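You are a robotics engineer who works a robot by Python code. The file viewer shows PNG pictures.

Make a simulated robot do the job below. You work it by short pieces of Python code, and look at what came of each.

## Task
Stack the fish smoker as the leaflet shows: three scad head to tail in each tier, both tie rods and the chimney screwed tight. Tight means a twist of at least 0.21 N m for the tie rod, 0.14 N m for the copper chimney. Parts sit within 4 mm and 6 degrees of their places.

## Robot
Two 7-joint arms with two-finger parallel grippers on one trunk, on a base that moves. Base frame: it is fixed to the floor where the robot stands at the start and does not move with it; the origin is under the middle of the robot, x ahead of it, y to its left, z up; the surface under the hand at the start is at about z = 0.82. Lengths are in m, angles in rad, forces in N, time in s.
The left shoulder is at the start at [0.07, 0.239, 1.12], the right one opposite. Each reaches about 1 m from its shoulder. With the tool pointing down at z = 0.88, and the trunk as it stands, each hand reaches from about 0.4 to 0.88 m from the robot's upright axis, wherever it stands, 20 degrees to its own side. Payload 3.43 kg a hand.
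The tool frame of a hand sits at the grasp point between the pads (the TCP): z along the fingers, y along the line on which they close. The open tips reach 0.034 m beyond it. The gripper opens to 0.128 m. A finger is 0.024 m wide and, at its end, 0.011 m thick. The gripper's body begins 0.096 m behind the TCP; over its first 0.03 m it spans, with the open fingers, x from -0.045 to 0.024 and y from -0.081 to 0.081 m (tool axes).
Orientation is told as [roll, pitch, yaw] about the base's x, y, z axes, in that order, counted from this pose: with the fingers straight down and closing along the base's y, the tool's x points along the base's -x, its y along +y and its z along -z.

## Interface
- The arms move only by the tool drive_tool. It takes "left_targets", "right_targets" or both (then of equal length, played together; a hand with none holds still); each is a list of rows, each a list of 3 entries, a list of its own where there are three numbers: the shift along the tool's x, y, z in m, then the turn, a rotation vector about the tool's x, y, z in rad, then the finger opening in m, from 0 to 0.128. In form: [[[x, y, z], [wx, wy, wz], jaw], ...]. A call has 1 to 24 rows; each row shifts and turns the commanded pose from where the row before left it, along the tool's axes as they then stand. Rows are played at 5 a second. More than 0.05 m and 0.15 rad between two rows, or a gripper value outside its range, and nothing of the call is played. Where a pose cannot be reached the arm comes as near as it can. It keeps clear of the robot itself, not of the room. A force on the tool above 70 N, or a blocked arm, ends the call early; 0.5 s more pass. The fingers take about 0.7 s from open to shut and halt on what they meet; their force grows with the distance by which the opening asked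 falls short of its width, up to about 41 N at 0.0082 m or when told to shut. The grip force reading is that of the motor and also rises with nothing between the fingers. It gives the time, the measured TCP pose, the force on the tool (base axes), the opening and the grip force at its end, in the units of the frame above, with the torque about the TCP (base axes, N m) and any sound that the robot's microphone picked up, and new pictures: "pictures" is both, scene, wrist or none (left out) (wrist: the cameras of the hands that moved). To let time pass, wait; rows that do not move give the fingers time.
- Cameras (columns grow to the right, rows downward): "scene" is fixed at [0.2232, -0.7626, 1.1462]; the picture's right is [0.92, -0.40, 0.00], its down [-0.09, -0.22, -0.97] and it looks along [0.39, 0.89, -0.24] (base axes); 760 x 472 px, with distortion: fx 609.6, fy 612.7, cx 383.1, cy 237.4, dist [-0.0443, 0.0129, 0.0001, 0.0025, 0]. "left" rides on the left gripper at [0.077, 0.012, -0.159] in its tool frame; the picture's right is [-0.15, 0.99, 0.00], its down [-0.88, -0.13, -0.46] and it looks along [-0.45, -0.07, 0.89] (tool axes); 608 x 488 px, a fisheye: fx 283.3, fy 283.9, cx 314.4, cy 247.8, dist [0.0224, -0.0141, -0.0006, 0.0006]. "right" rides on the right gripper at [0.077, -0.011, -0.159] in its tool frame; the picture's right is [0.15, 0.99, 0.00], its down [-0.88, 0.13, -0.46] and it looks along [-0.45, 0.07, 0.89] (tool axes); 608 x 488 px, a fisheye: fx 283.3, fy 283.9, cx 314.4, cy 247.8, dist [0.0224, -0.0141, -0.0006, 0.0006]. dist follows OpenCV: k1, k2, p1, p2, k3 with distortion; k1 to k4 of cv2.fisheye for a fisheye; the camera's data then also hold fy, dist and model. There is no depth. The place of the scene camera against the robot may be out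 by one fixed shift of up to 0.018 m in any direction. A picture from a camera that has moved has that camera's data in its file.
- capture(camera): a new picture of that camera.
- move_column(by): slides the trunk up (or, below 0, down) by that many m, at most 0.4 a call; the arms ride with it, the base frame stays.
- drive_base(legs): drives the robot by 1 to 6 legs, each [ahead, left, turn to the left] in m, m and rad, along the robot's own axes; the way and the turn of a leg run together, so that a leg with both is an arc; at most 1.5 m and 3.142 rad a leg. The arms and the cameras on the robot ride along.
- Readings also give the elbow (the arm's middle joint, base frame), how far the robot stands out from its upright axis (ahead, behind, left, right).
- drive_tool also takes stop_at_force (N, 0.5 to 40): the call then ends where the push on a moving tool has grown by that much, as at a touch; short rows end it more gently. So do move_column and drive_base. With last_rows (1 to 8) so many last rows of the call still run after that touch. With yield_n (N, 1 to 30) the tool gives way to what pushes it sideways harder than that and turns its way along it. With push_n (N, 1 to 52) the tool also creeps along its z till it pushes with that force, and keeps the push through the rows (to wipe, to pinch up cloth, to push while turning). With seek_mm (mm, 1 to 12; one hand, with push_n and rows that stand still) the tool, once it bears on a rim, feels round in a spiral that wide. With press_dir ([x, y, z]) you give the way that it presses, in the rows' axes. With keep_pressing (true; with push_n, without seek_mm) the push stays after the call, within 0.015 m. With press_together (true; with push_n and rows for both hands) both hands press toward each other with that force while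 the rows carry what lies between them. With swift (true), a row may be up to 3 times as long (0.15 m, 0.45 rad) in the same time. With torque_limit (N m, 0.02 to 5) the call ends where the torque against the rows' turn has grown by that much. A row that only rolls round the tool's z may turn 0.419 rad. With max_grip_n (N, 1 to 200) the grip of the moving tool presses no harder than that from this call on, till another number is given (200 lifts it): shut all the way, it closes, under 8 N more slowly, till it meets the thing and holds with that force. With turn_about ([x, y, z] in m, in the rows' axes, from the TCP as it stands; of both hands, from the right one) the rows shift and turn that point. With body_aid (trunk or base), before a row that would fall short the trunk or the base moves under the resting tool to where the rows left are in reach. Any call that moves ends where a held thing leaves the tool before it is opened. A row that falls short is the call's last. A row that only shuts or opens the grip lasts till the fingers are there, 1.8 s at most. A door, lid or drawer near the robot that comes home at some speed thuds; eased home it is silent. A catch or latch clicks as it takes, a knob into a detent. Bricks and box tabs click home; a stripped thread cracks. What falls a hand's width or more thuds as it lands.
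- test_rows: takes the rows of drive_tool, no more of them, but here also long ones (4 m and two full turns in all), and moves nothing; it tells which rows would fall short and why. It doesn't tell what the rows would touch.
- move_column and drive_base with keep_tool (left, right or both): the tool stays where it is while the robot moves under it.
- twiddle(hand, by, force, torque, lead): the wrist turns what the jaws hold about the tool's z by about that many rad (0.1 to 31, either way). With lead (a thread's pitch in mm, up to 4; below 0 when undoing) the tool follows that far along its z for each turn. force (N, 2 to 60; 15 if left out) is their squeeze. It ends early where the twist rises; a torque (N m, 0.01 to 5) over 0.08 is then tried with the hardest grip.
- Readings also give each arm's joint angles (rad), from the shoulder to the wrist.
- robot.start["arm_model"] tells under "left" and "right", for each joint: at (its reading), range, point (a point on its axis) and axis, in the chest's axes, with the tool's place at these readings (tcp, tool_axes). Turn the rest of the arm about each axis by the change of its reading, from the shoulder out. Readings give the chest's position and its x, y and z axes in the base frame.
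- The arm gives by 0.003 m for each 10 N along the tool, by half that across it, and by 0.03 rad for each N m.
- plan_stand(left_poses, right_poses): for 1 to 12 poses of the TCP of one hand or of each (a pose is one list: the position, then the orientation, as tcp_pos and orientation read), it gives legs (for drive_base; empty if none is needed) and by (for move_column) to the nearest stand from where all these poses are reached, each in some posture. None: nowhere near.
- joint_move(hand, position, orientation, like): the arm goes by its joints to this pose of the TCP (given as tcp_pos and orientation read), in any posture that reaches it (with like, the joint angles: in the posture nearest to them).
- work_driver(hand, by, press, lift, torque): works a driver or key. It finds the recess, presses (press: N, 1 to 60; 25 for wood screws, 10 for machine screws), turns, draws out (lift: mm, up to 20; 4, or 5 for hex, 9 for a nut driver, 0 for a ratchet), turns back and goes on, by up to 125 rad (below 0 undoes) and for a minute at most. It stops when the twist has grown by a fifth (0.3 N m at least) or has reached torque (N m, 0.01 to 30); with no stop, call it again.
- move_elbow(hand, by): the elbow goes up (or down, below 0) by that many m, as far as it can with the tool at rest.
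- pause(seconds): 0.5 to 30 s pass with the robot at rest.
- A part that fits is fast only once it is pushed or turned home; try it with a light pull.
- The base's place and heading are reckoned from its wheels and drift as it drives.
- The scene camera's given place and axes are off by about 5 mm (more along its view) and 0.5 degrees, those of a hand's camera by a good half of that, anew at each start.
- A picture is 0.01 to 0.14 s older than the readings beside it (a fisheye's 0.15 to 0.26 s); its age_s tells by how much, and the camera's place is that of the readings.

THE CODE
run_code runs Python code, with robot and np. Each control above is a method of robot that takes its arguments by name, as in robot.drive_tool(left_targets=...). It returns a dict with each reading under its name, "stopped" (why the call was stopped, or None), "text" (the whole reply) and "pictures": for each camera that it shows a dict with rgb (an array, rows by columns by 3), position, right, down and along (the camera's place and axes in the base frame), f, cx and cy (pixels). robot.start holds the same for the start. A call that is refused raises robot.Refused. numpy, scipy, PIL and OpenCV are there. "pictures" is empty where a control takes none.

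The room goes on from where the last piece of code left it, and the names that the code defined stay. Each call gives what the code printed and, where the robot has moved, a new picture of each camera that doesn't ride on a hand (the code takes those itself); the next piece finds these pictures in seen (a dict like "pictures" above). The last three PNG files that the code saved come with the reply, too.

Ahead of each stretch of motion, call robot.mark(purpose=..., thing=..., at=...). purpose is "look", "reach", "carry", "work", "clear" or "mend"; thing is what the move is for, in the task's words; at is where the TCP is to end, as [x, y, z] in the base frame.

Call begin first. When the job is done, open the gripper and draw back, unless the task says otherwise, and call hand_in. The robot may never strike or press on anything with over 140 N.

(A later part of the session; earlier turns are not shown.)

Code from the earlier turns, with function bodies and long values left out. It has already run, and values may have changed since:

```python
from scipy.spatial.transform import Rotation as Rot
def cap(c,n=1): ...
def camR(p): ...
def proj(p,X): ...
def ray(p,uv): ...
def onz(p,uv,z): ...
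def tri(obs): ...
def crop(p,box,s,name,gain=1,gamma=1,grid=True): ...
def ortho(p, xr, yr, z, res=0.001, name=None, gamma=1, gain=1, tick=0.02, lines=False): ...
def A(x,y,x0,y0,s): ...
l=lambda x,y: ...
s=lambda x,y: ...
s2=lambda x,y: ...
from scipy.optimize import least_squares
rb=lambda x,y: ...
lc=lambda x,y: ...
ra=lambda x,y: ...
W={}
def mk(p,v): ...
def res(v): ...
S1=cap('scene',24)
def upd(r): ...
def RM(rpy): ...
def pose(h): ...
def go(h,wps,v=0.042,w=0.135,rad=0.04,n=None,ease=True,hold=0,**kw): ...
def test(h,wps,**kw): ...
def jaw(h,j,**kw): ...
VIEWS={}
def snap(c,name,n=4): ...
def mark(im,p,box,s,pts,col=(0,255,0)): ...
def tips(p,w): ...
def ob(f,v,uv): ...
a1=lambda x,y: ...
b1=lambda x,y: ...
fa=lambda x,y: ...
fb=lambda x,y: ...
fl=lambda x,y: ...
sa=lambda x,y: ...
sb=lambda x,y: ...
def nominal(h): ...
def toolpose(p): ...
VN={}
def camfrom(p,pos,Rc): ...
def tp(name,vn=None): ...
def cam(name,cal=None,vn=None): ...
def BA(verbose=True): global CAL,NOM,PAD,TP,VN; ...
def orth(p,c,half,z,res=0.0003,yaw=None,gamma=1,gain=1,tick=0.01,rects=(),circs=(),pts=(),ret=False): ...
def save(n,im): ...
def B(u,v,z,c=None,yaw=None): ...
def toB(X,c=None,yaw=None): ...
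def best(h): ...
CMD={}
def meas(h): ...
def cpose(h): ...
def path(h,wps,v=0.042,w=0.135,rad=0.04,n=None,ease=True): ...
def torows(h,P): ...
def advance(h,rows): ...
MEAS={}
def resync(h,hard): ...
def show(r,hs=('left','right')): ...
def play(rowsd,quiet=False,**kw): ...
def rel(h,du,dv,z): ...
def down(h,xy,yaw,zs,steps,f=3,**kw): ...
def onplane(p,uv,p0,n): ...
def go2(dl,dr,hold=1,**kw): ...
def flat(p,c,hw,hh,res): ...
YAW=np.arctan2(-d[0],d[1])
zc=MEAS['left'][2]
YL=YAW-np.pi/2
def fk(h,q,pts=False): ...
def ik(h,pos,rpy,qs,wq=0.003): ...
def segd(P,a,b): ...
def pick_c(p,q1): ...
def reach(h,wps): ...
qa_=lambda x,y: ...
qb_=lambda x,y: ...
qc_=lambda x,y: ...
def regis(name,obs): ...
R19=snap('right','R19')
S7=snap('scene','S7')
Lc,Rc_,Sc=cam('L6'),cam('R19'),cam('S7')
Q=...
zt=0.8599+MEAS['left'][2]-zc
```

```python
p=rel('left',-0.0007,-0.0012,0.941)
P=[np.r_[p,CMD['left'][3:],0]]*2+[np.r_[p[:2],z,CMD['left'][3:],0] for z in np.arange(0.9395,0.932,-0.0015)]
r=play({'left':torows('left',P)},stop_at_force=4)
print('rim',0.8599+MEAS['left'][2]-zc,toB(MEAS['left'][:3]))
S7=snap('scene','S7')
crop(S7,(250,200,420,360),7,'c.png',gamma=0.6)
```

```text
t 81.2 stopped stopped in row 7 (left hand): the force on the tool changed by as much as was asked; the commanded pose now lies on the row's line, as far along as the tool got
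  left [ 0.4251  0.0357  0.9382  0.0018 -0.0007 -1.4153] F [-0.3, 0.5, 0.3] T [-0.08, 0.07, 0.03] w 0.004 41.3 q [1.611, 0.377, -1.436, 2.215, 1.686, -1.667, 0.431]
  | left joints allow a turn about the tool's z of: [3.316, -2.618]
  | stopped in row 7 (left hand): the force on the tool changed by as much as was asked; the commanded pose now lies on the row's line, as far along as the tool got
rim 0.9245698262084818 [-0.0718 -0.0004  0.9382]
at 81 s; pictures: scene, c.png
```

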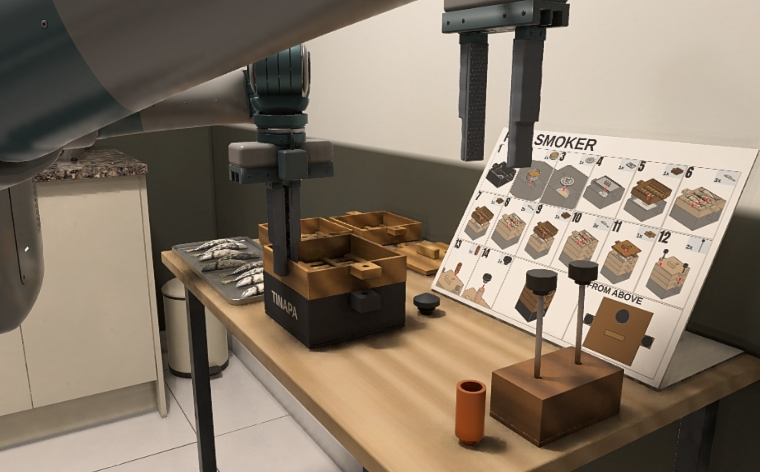

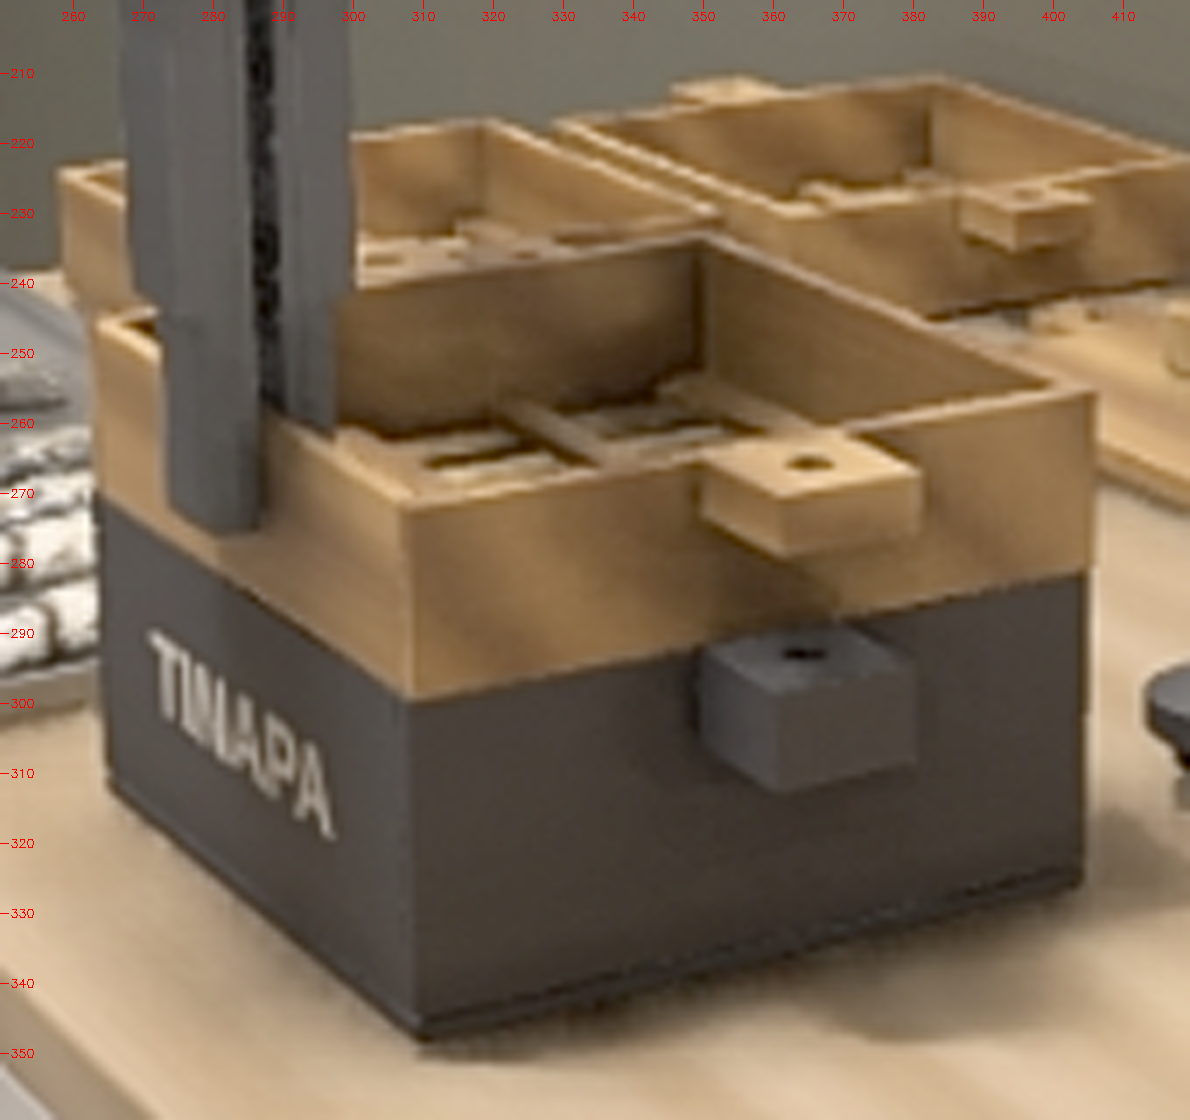

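```python
FC=np.array([0.42,0.36,0.83])
save('a.png',np.vstack([orth(cam(v),FC,(0.085,0.21),0.829,0.0003,tick=0.02,gamma=g) for v,g in(('L1',1.6),('L0',2.5))]))
crop(S1,(165,230,290,310),11,'b.png')
save('c.png',orth(cam('R0'),FC,(0.085,0.21),0.829,0.0003,tick=0.02))
```

```text
at 81 s; pictures: a.png, b.png, c.png
```

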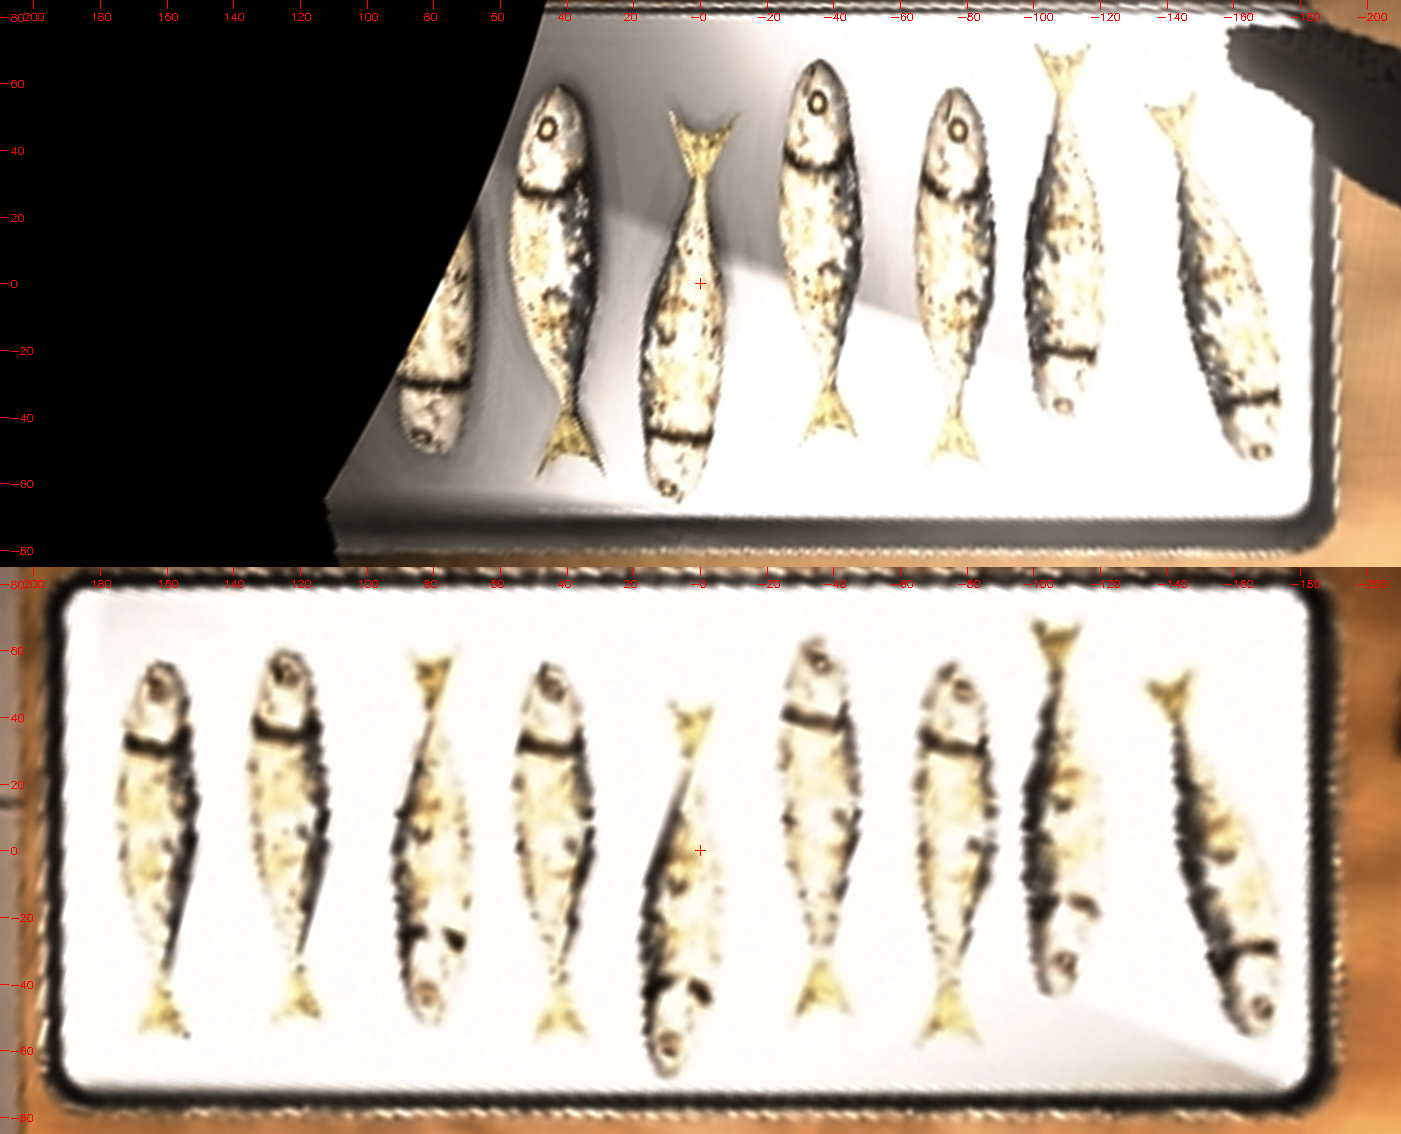

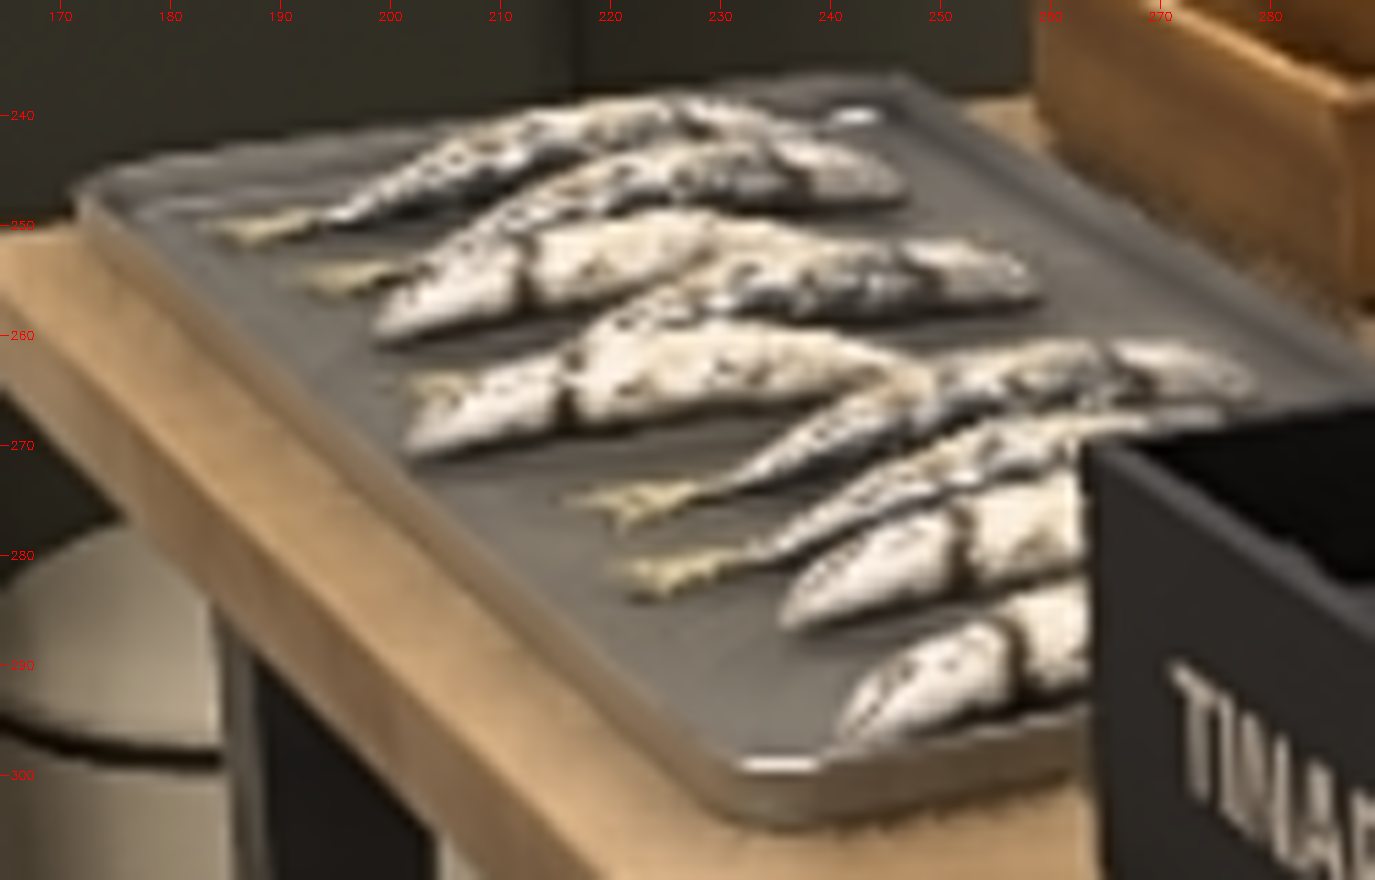

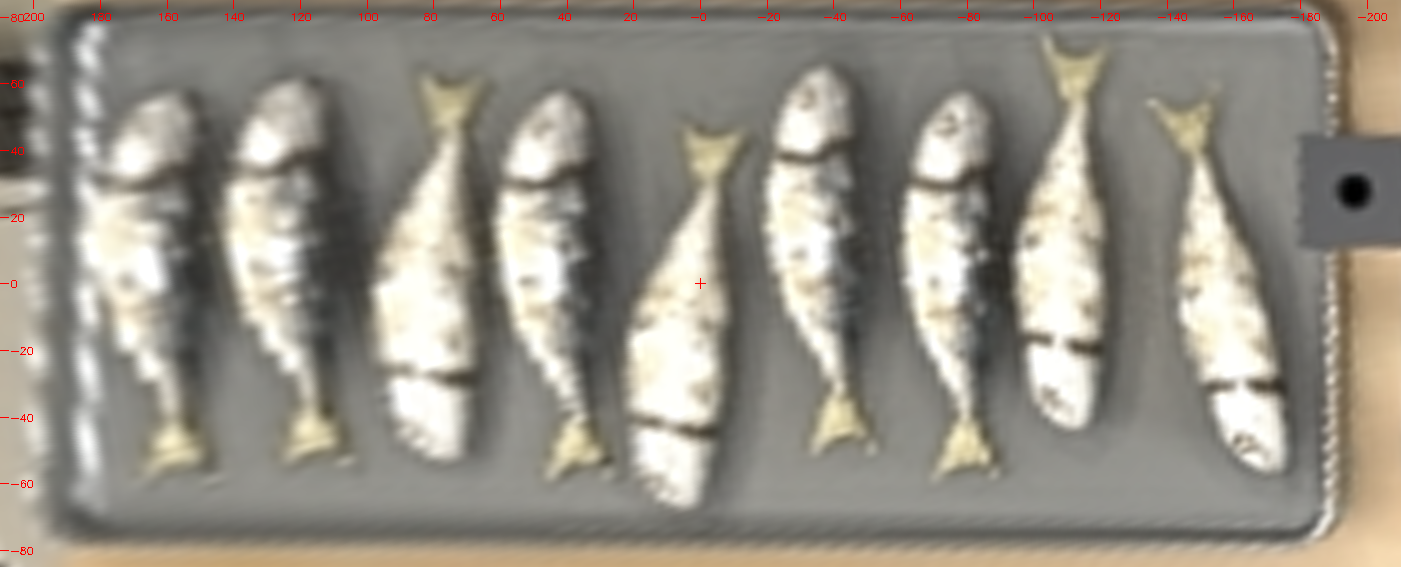

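```python
RIM=[0.8879,0.9245]
def fishpose(nose,tail,c=None,yaw=None):
    """nose, tail in mm in the picture's frame -> centre, direction of the head"""
    c=FC if c is None else c
    n=B(nose[0]/1000,nose[1]/1000,0,c,yaw);t=B(tail[0]/1000,tail[1]/1000,0,c,yaw);d=n-t
    return (n+t)/2,np.arctan2(d[1],d[0]),np.linalg.norm(d)
FISH={1:fishpose((-56,-168.5),(56,-143)),2:fishpose((-43,-108),(73,-110)),3:fishpose((58,-77),(-57,-77)),4:fishpose((66,-36),(-50,-38)),5:fishpose((-68,7),(49,-1.5)),6:fishpose((58,43),(-58,39)),7:fishpose((-53,80),(62,78)),8:fishpose((61,123),(-54,119)),9:fishpose((58,161),(-58,159))}
for k,v in FISH.items():print(k,v[0],np.degrees(v[1]),v[2])
def handyaw(a,want):
    return a+np.pi*np.round((want-a)/np.pi)
def fishgrip(k,off=0.008):
    c,a,L=FISH[k];return c+off*np.array([np.cos(a),np.sin(a),0])
def fishview(name,k,z=0.826,fn='a.png',g=1.0):
    c,a,L=FISH[k];y=handyaw(a,YAW)
    save(fn,orth(cam(name),c,(0.07,0.055),z,0.00014,yaw=y,gamma=g,rects=[(-.059,.059,-.012,.012)]));return c,y
robot.mark(purpose='clear',thing='first tier',at=B(-0.0722,0,0.985).tolist())
r=jaw('left',0.016,quiet=True)
p=CMD['left'][:3];g=fishgrip(1,0.006);y=handyaw(FISH[1][1],YAW)
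robot.mark(purpose='reach',thing='scad',at=[g[0],g[1],0.859])
wp=[([p[0],p[1],0.965],YL,0.016),([p[0],p[1],0.995],YL+0.1,0.022),([g[0],g[1]-0.02,0.985],y-0.3,0.030),([g[0],g[1],0.895],y,0.030)]
reach('left',wp)
r=go('left',wp,rad=[0.005,0.02,0.04],hold=1)
L7=snap('left','L7');fishview('L7',1,g=1.3);crop(L7,(130,40,560,330),3,'b.png')
```

```text
1 [0.444  0.2061 0.    ] -158.3266972027013 0.11486622654200838
2 [0.4516 0.2546 0.    ] -172.1408327846139 0.11601724009818544
3 [0.4323 0.284  0.    ] 8.846927615025942 0.115
4 [0.4336 0.3247 0.    ] 9.834688014665735 0.11601724009818543
5 [0.4102 0.3613 0.    ] -175.30828619055882 0.1173083543486993
6 [0.4137 0.4005 0.    ] 10.8218616259079 0.11606894502837528
7 [0.4123 0.4388 0.    ] -172.149420281479 0.11501738998951422
8 [0.4048 0.4801 0.    ] 10.839021187992355 0.11506954418958996
9 [0.3954 0.5181 0.    ] 9.834688014665767 0.11601724009818538
t 86.3 stopped None
  left [ 0.437   0.2038  0.8953  0.0023 -0.0012  0.3756] F [0.9, -0.3, 0.5] T [0.01, 0.06, 0.01] w 0.0301 0.1 q [1.618, 0.843, -1.574, 2.351, 1.611, -1.573, 1.883]
  | left joints allow a turn about the tool's z of: [4.887, -1.047]
at 86 s; pictures: scene, a.png, b.png
```

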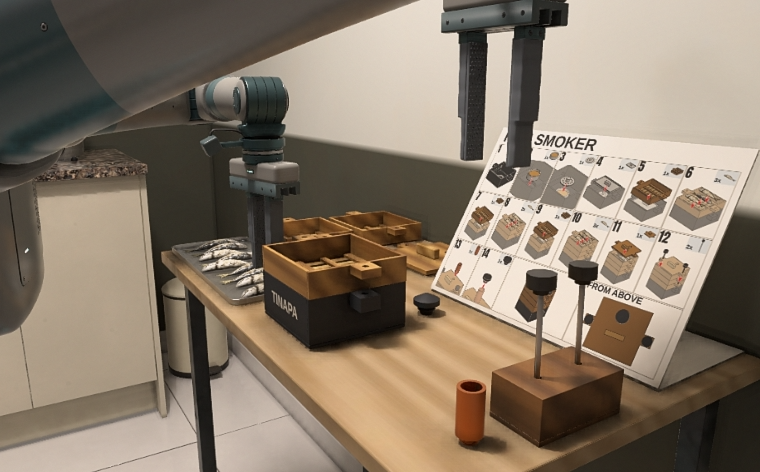

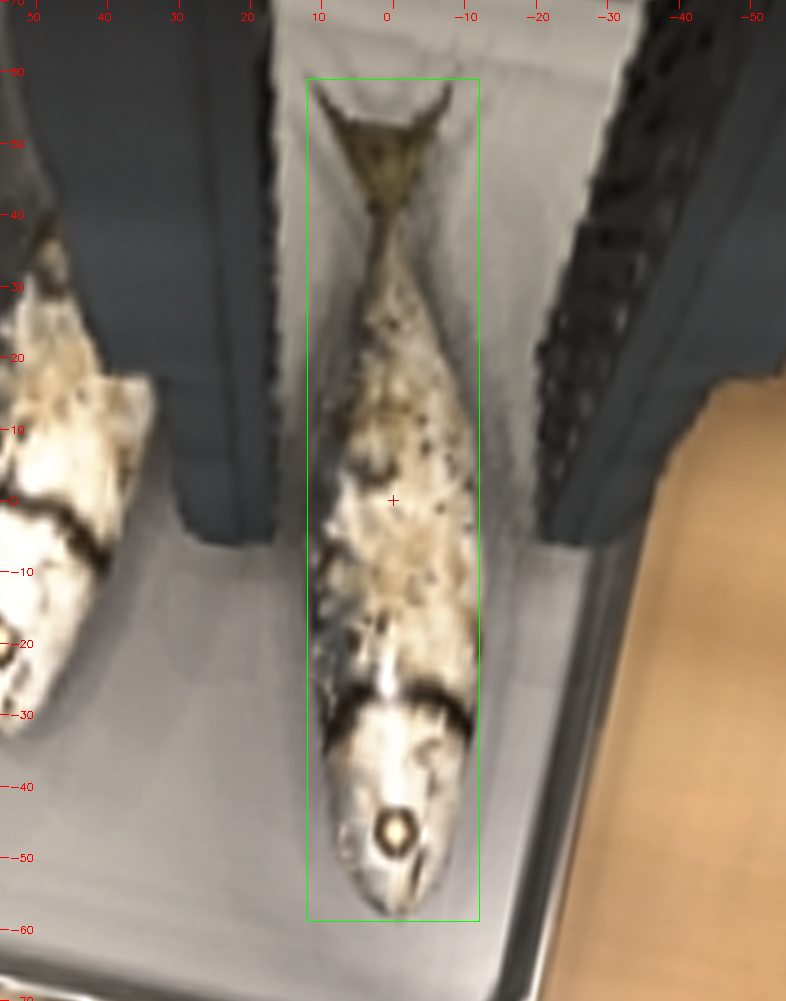

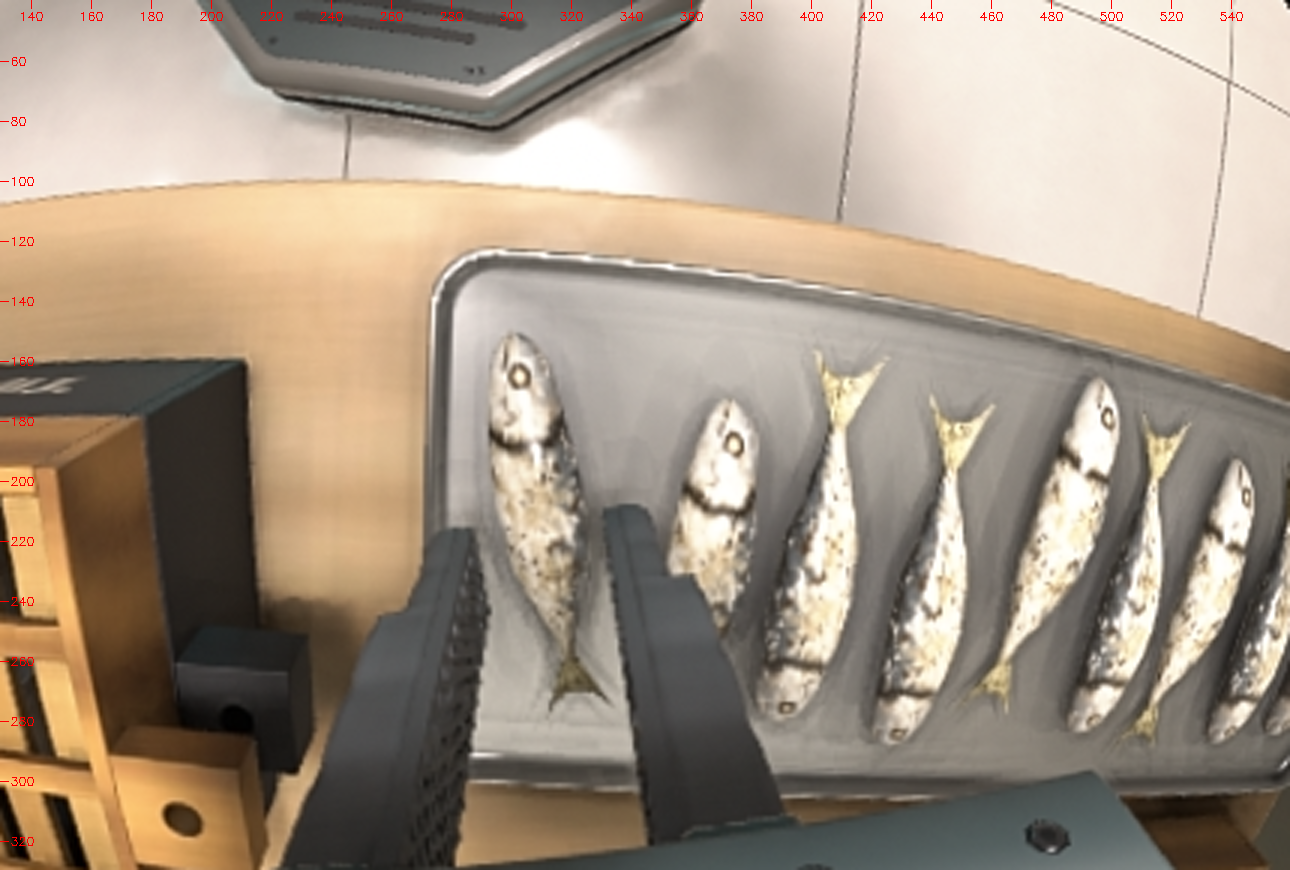

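```python
def refish(k,nose,tail):
    c,a,L=FISH[k];y=handyaw(a,YAW);FISH[k]=fishpose(nose,tail,c,y);print(k,FISH[k])
refish(1,(-58.5,-0.5),(58.5,1))
ZG=0.8595
def grabfish(k,y,off=0.008,side=0.0,f=8):
    global zc,HOLD
    g=fishgrip(k,off)+side*np.array([-np.sin(YAW),np.cos(YAW),0])
    robot.mark(purpose='reach',thing='scad',at=[g[0],g[1],ZG])
    r=down('left',g,y,[0.876,ZG],[0.008,0.004],f=3)
    if r['stopped']: return r
    r=jaw('left',0.0,max_grip_n=f);zc=MEAS['left'][2];return r
def heldview(name,fn='a.png',g=1.0):
    p=VIEWS[name];pos,R=tp(name);y=np.arctan2(-R[1,0],-R[0,0])
    save(fn,orth(cam(name),pos,(0.08,0.04),pos[2]-zc+0.8255,0.00014,yaw=y,gamma=g,pts=[(u,0) for u in np.arange(-.07,.071,.01)]))
r=grabfish(1,handyaw(FISH[1][1],YAW),side=0.0005)
L8=snap('left','L8');heldview('L8')
```

```text
1 (array([0.4439, 0.2063, 0.    ]), np.float64(-2.7505023495223333), np.float64(0.11700961498953842))
t 88.6 stopped None
  left [0.437  0.2045 0.8592 0.0019 0.0003 0.3917] F [-0.4, 0.3, 0.6] T [0.0, 0.0, -0.01] w 0.0301 0.0 q [1.546, 0.841, -1.611, 2.351, 1.517, -1.543, 1.902]
  | left joints allow a turn about the tool's z of: [4.887, -1.047]
t 89.6 stopped None
  left [0.4369 0.204  0.859  0.0039 0.0021 0.3914] F [0.05, 0.09, -0.11] T [-0.02, 0.01, 0.02] w 0.0235 5.8 q [1.546, 0.841, -1.609, 2.349, 1.52, -1.543, 1.901]
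  | left joints allow a turn about the tool's z of: [4.887, -1.047]
at 90 s; pictures: scene, a.png
```

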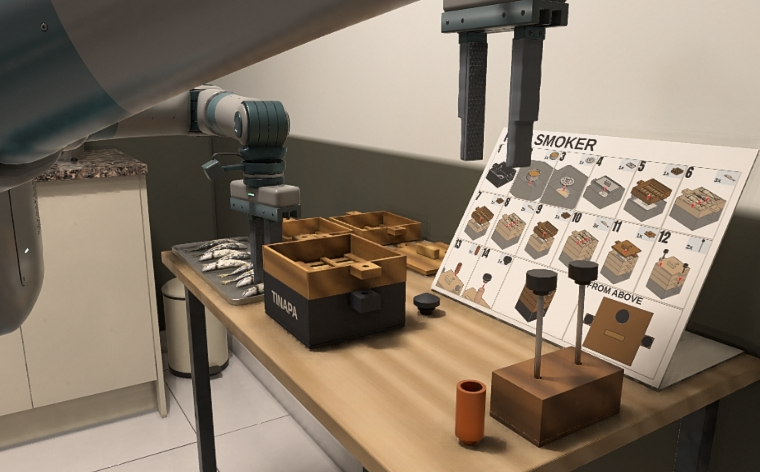

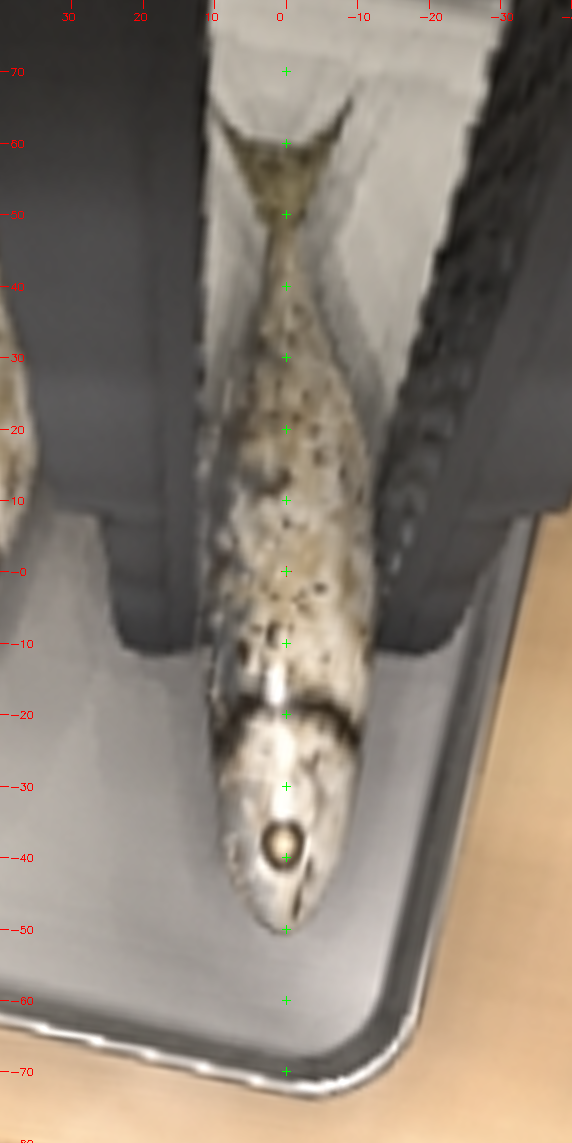

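```python
def carryfish(tier,lane,v,dyaw=0.0,zstop=0.012):
    """tier 1..3, lane -1 near, 0, +1 far; v: place of the TCP along the lane"""
    zr=RIM[tier];p=CMD['left'][:3];zt=zr+0.060;zf=zr+0.004;tg=B(0.041*lane,v,zf)
    robot.mark(purpose='carry',thing='scad',at=tg.tolist())
    y0=CMD['left'][5];y1=YL+dyaw
    dist=p[1]-0.152
    if dist<0.12: first=[([p[0],p[1],zt+0.005],y0+0.1*(y1-y0),None)];rad=[0.025,0.02]
    else:
        yy=0.25;f=(p[1]-yy)/(p[1]-tg[1])
        first=[([p[0],p[1],0.905],y0,None),([p[0]+f*(tg[0]-p[0]),yy,zt+0.005],y0+max(0.35,f)*(y1-y0),None)];rad=[0.02,0.03,0.02]
    wp=first+[(B(0.041*lane,v,zt+0.003),y1,None),(B(0.041*lane,v,zf+zstop),y1,None)]
    reach('left',wp)
    return go('left',wp,rad=rad,hold=1)
def laneview(name,tier,lane,fn='a.png',z=None,g=1.0):
    pos,R=tp(name);z=pos[2]-zc+0.8255 if z is None else z
    a=orth(cam(name),B(0.041*lane,0,0),(0.03,0.085),z,0.00014,gamma=g,rects=[(-.012,.012,-.059,.059)])
    b=orth(cam(name),B(0.0,0,0),(0.085,0.11),RIM[tier],0.00014*0.11/0.085,gamma=g,rects=[(-.0742,.0742,-.0765,.0765)],pts=[(0,.0915)])
    n=min(a.shape[1],b.shape[1]);save(fn,np.vstack([a[:,:n],b[:,:n]]))
r=carryfish(1,1,0.0084)
L9=snap('left','L9');laneview('L9',1,1,g=0.8)
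```

```text
t 93.7 stopped None
  left [ 0.5346  0.0608  0.9416  0.0017 -0.0049 -1.4169] F [-0.2, -1.3, -0.5] T [0.03, -0.01, -0.01] w 0.0235 5.9 q [1.609, 0.44, -1.449, 1.927, 1.646, -1.684, 0.075]
  | left joints allow a turn about the tool's z of: [2.967, -2.967]
at 94 s; pictures: scene, a.png
```

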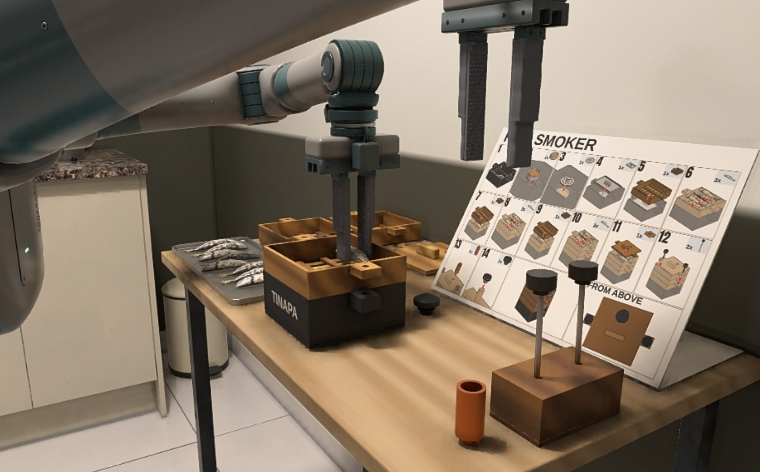

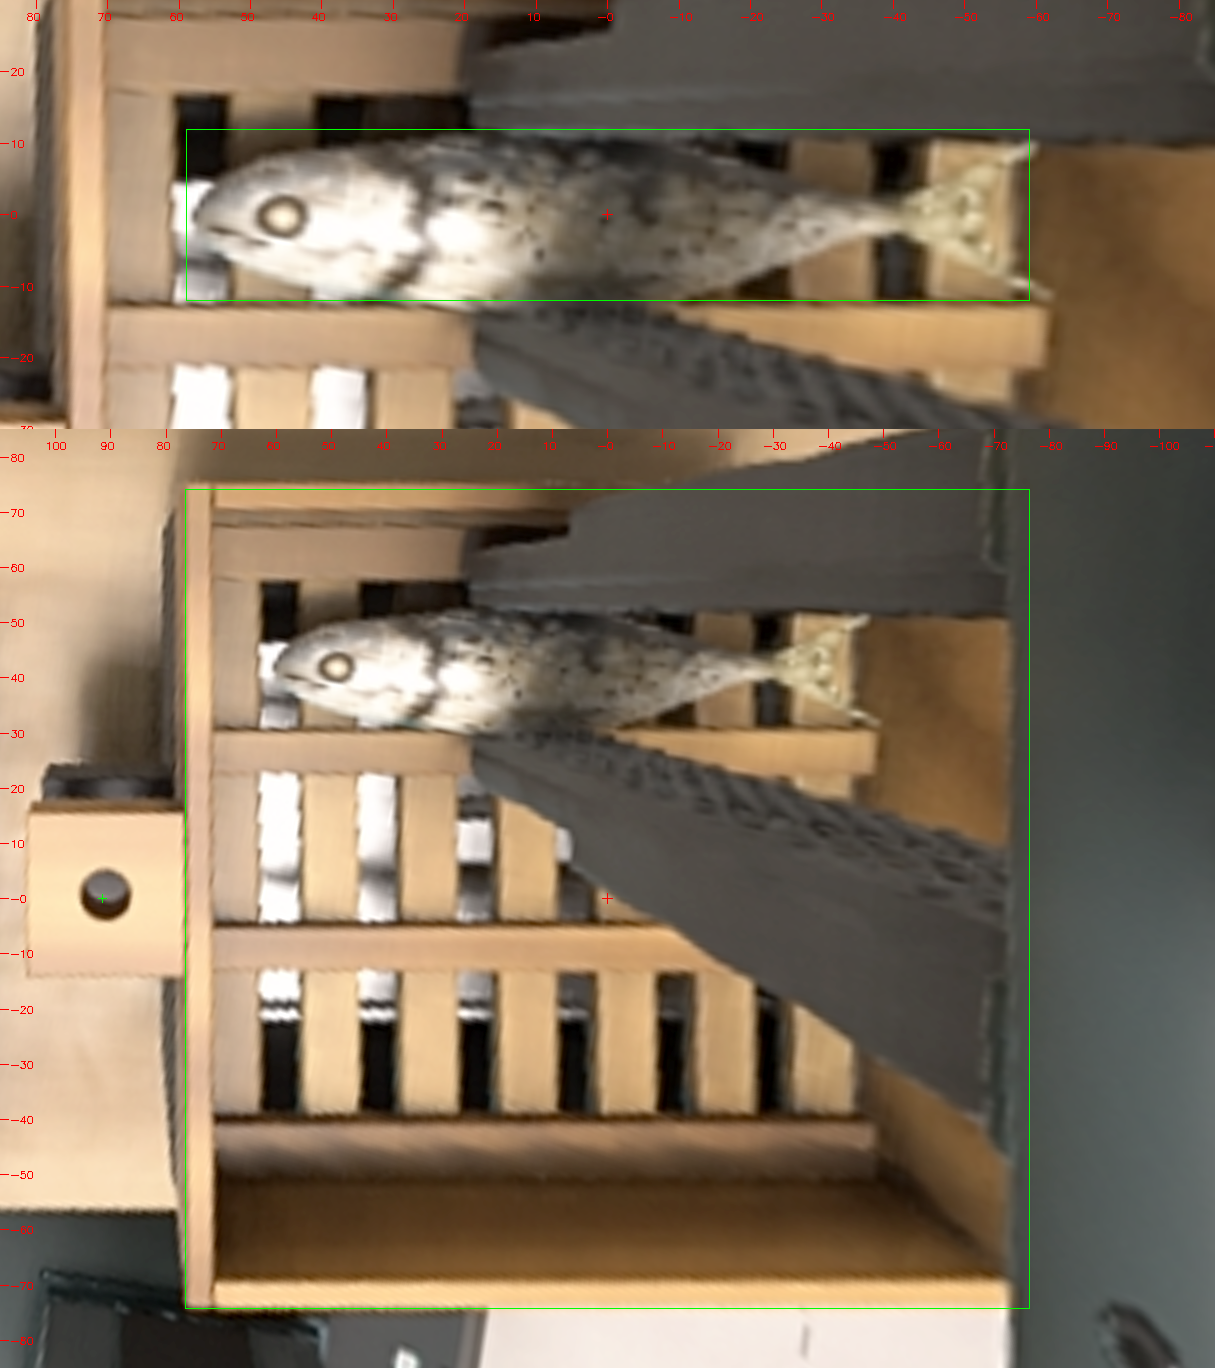

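```python
r=down('left',rel('left',0.0012,0.001,0),CMD['left'][5],[0.933,0.924],[0.003,0.0015],f=2.5)
print(toB(MEAS['left'][:3]))
L10=snap('left','L10');laneview('L10',1,1,g=0.8)
```

```text
t 95.5 stopped stopped in row 7 (left hand): the force on the tool changed by as much as was asked; the commanded pose now lies on the row's line, as far along as the tool got
  left [ 0.5355  0.0613  0.9304  0.0013 -0.0035 -1.4167] F [0.3, 0.5, 0.0] T [0.03, 0.0, 0.02] w 0.0235 5.1 q [1.592, 0.442, -1.457, 1.927, 1.627, -1.676, 0.073]
  | left joints allow a turn about the tool's z of: [2.967, -2.967]
  | stopped in row 7 (left hand): the force on the tool changed by as much as was asked; the commanded pose now lies on the row's line, as far along as the tool got
[0.0413 0.0079 0.9304]
at 96 s; pictures: scene, a.png
```

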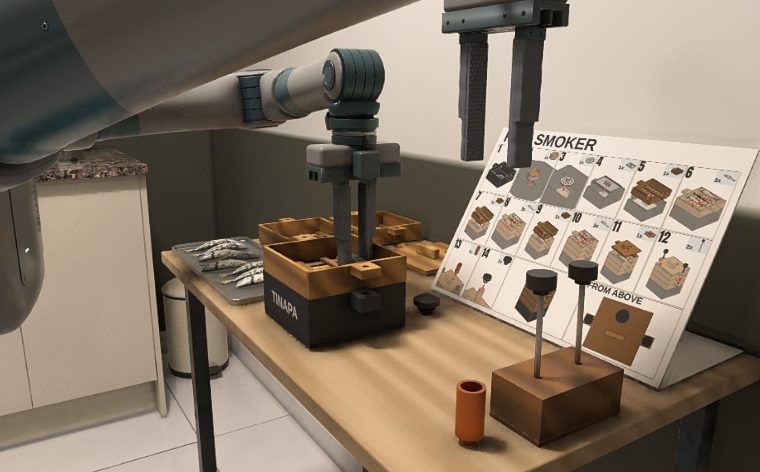

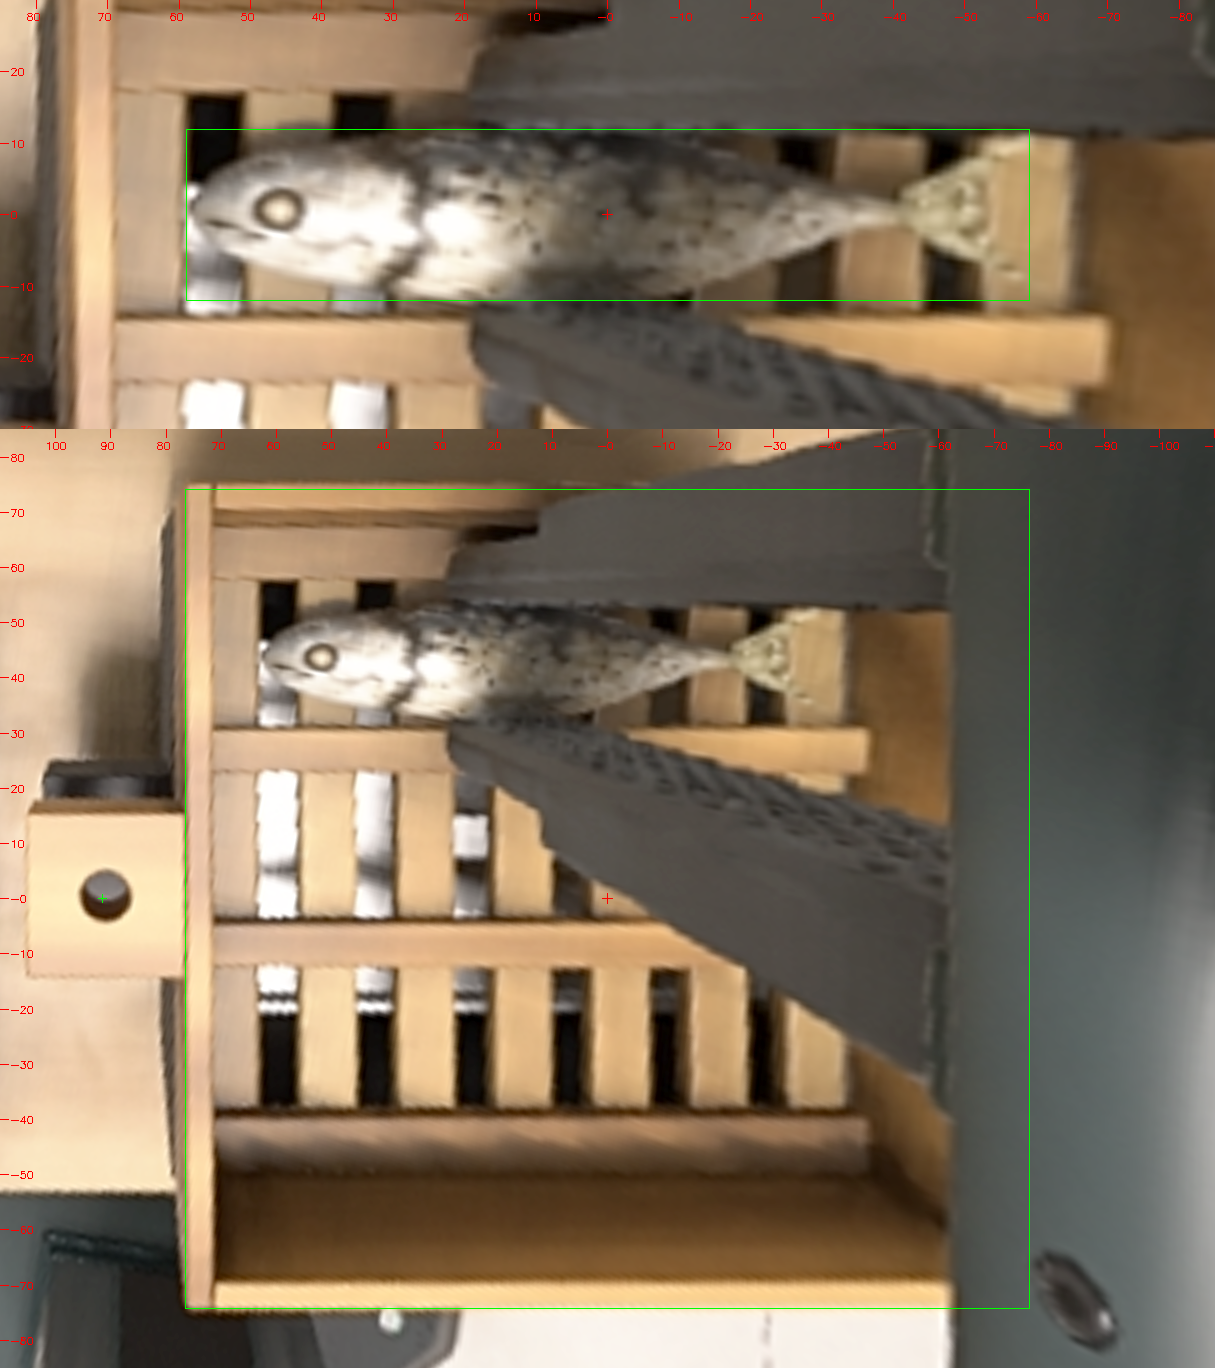

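```python
robot.mark(purpose='clear',thing='scad',at=B(0.041,0.008,0.98).tolist())
r=jaw('left',0.030,hold=0) if False else play({'left':[[[0,0,0],[0,0,0],0.030]]})
L11=snap('left','L11');laneview('L11',1,1,z=0.8955,g=0.8)
c,a,L=FISH[2];y=handyaw(a,YAW)
save('b.png',np.hstack([orth(cam(v),c,(0.07,0.055),0.826,0.00016,yaw=y,gamma=g,rects=[(-.059,.059,-.012,.012)]) for v,g in(('L7',1),('L8',1))]))
```

```text
t 96.1 stopped None
  left [ 0.5357  0.0612  0.9304 -0.0001 -0.0033 -1.4166] F [0.26, -0.18, -0.15] T [-0.03, 0.04, -0.01] w 0.0297 0.0 q [1.592, 0.44, -1.457, 1.925, 1.627, -1.676, 0.072]
  | left joints allow a turn about the tool's z of: [2.967, -2.967]
at 96 s; pictures: scene, a.png, b.png
```

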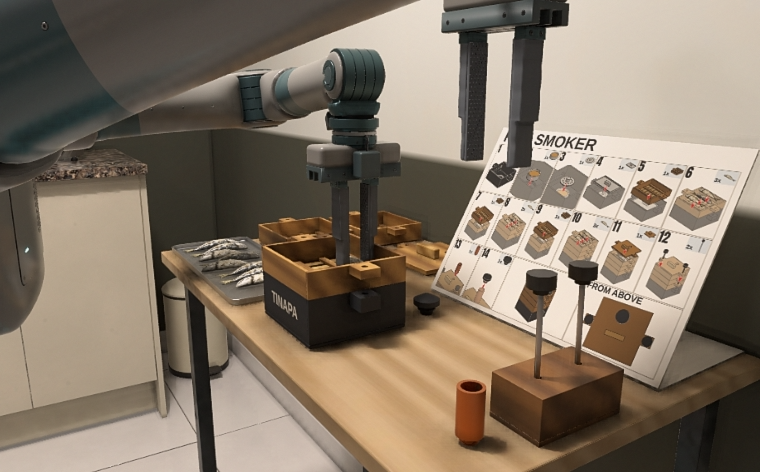

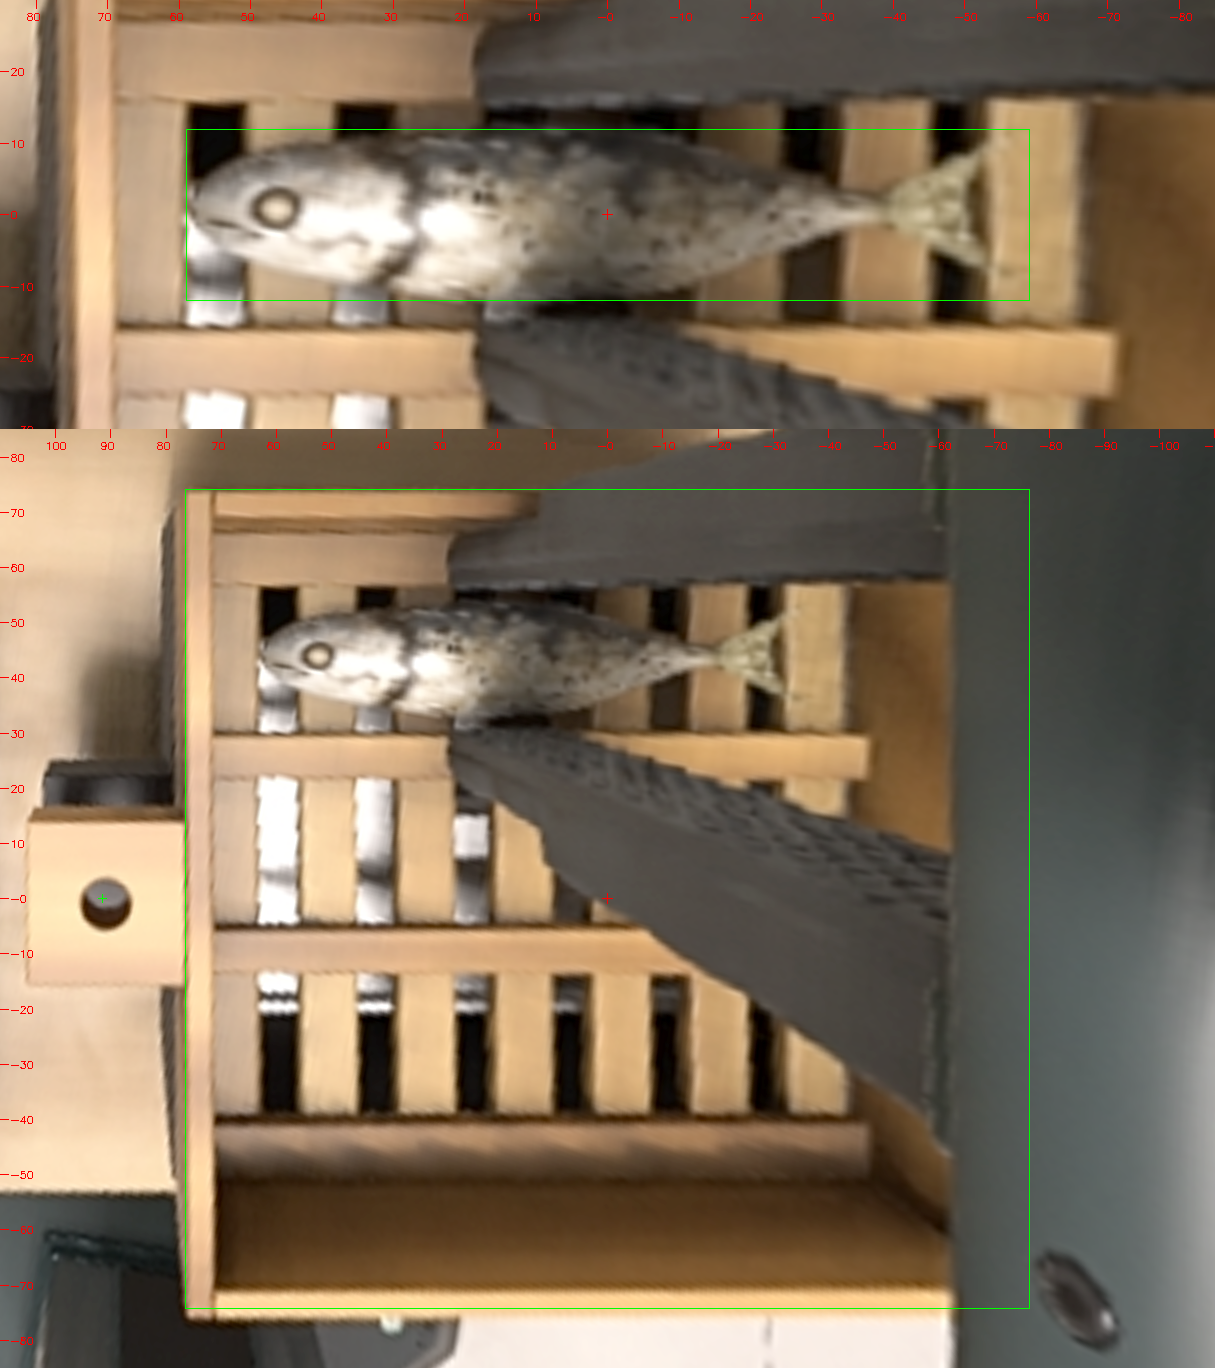

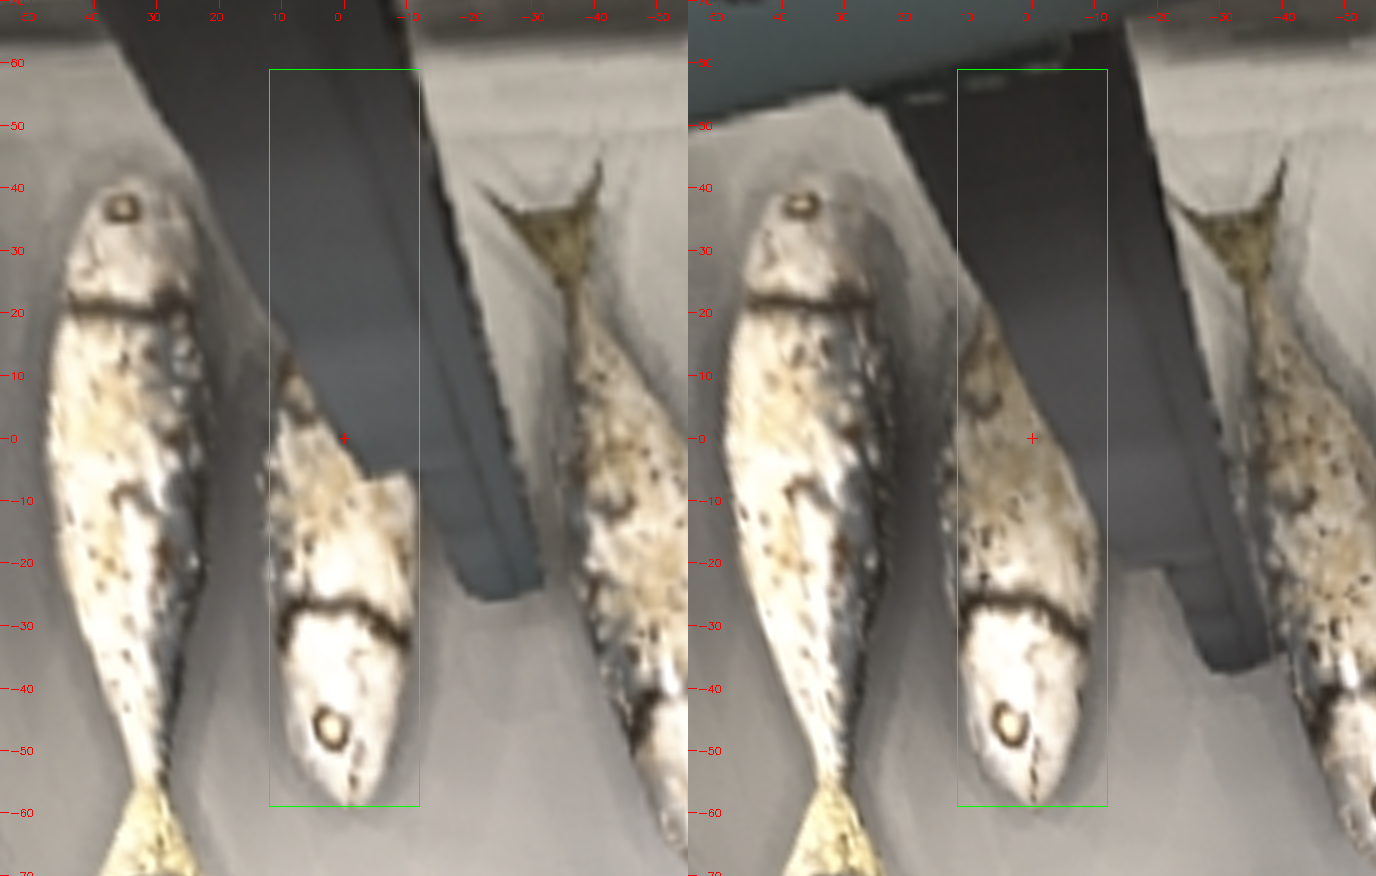

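```python
ZG=0.8605
def tofish(k,tier,want=None,side=0.0,off=0.008,j=0.030,zs=0.888):
    p=CMD['left'][:3];g=fishgrip(k,off)+side*np.array([-np.sin(YAW),np.cos(YAW),0]);y=handyaw(FISH[k][1],YAW if want is None else want)
    zr=RIM[tier];y0=CMD['left'][5];zt=zr+0.062
    robot.mark(purpose='reach',thing='scad',at=[g[0],g[1],ZG])
    yy=min(0.25,g[1]);f=(yy-p[1])/(g[1]-p[1])
    wp=[([p[0],p[1],zr+0.035],y0,None),([p[0],p[1],zt+0.006],y0+0.06*(y-y0),j),([p[0]+f*(g[0]-p[0]),yy-0.01,zt],y0+max(0.55,0.8*f)*(y-y0),j)];rad=[0.005,0.02,0.04]
    if g[1]>0.3: wp+=[([g[0],g[1],0.92],y,j)];rad+=[0.025]
    wp+=[([g[0],g[1],zs],y,j)]
    reach('left',wp)
    return go('left',wp,rad=rad,hold=1)
r=tofish(2,1,side=-0.002)
L12=snap('left','L12');c,y=fishview('L12',2,z=0.827);print(toB(MEAS['left'][:3],c,y))
```

```text
t 99.5 stopped None
  left [ 0.4444  0.2537  0.8875 -0.001  -0.0029  0.1385] F [0.2, -0.4, -0.2] T [-0.01, 0.0, -0.02] w 0.0297 0.1 q [1.553, 0.976, -1.538, 2.335, 1.571, -1.588, 1.499]
  | left joints allow a turn about the tool's z of: [4.363, -1.396]
[-0.0073  0.0001  0.8875]
at 100 s; pictures: scene, a.png
```

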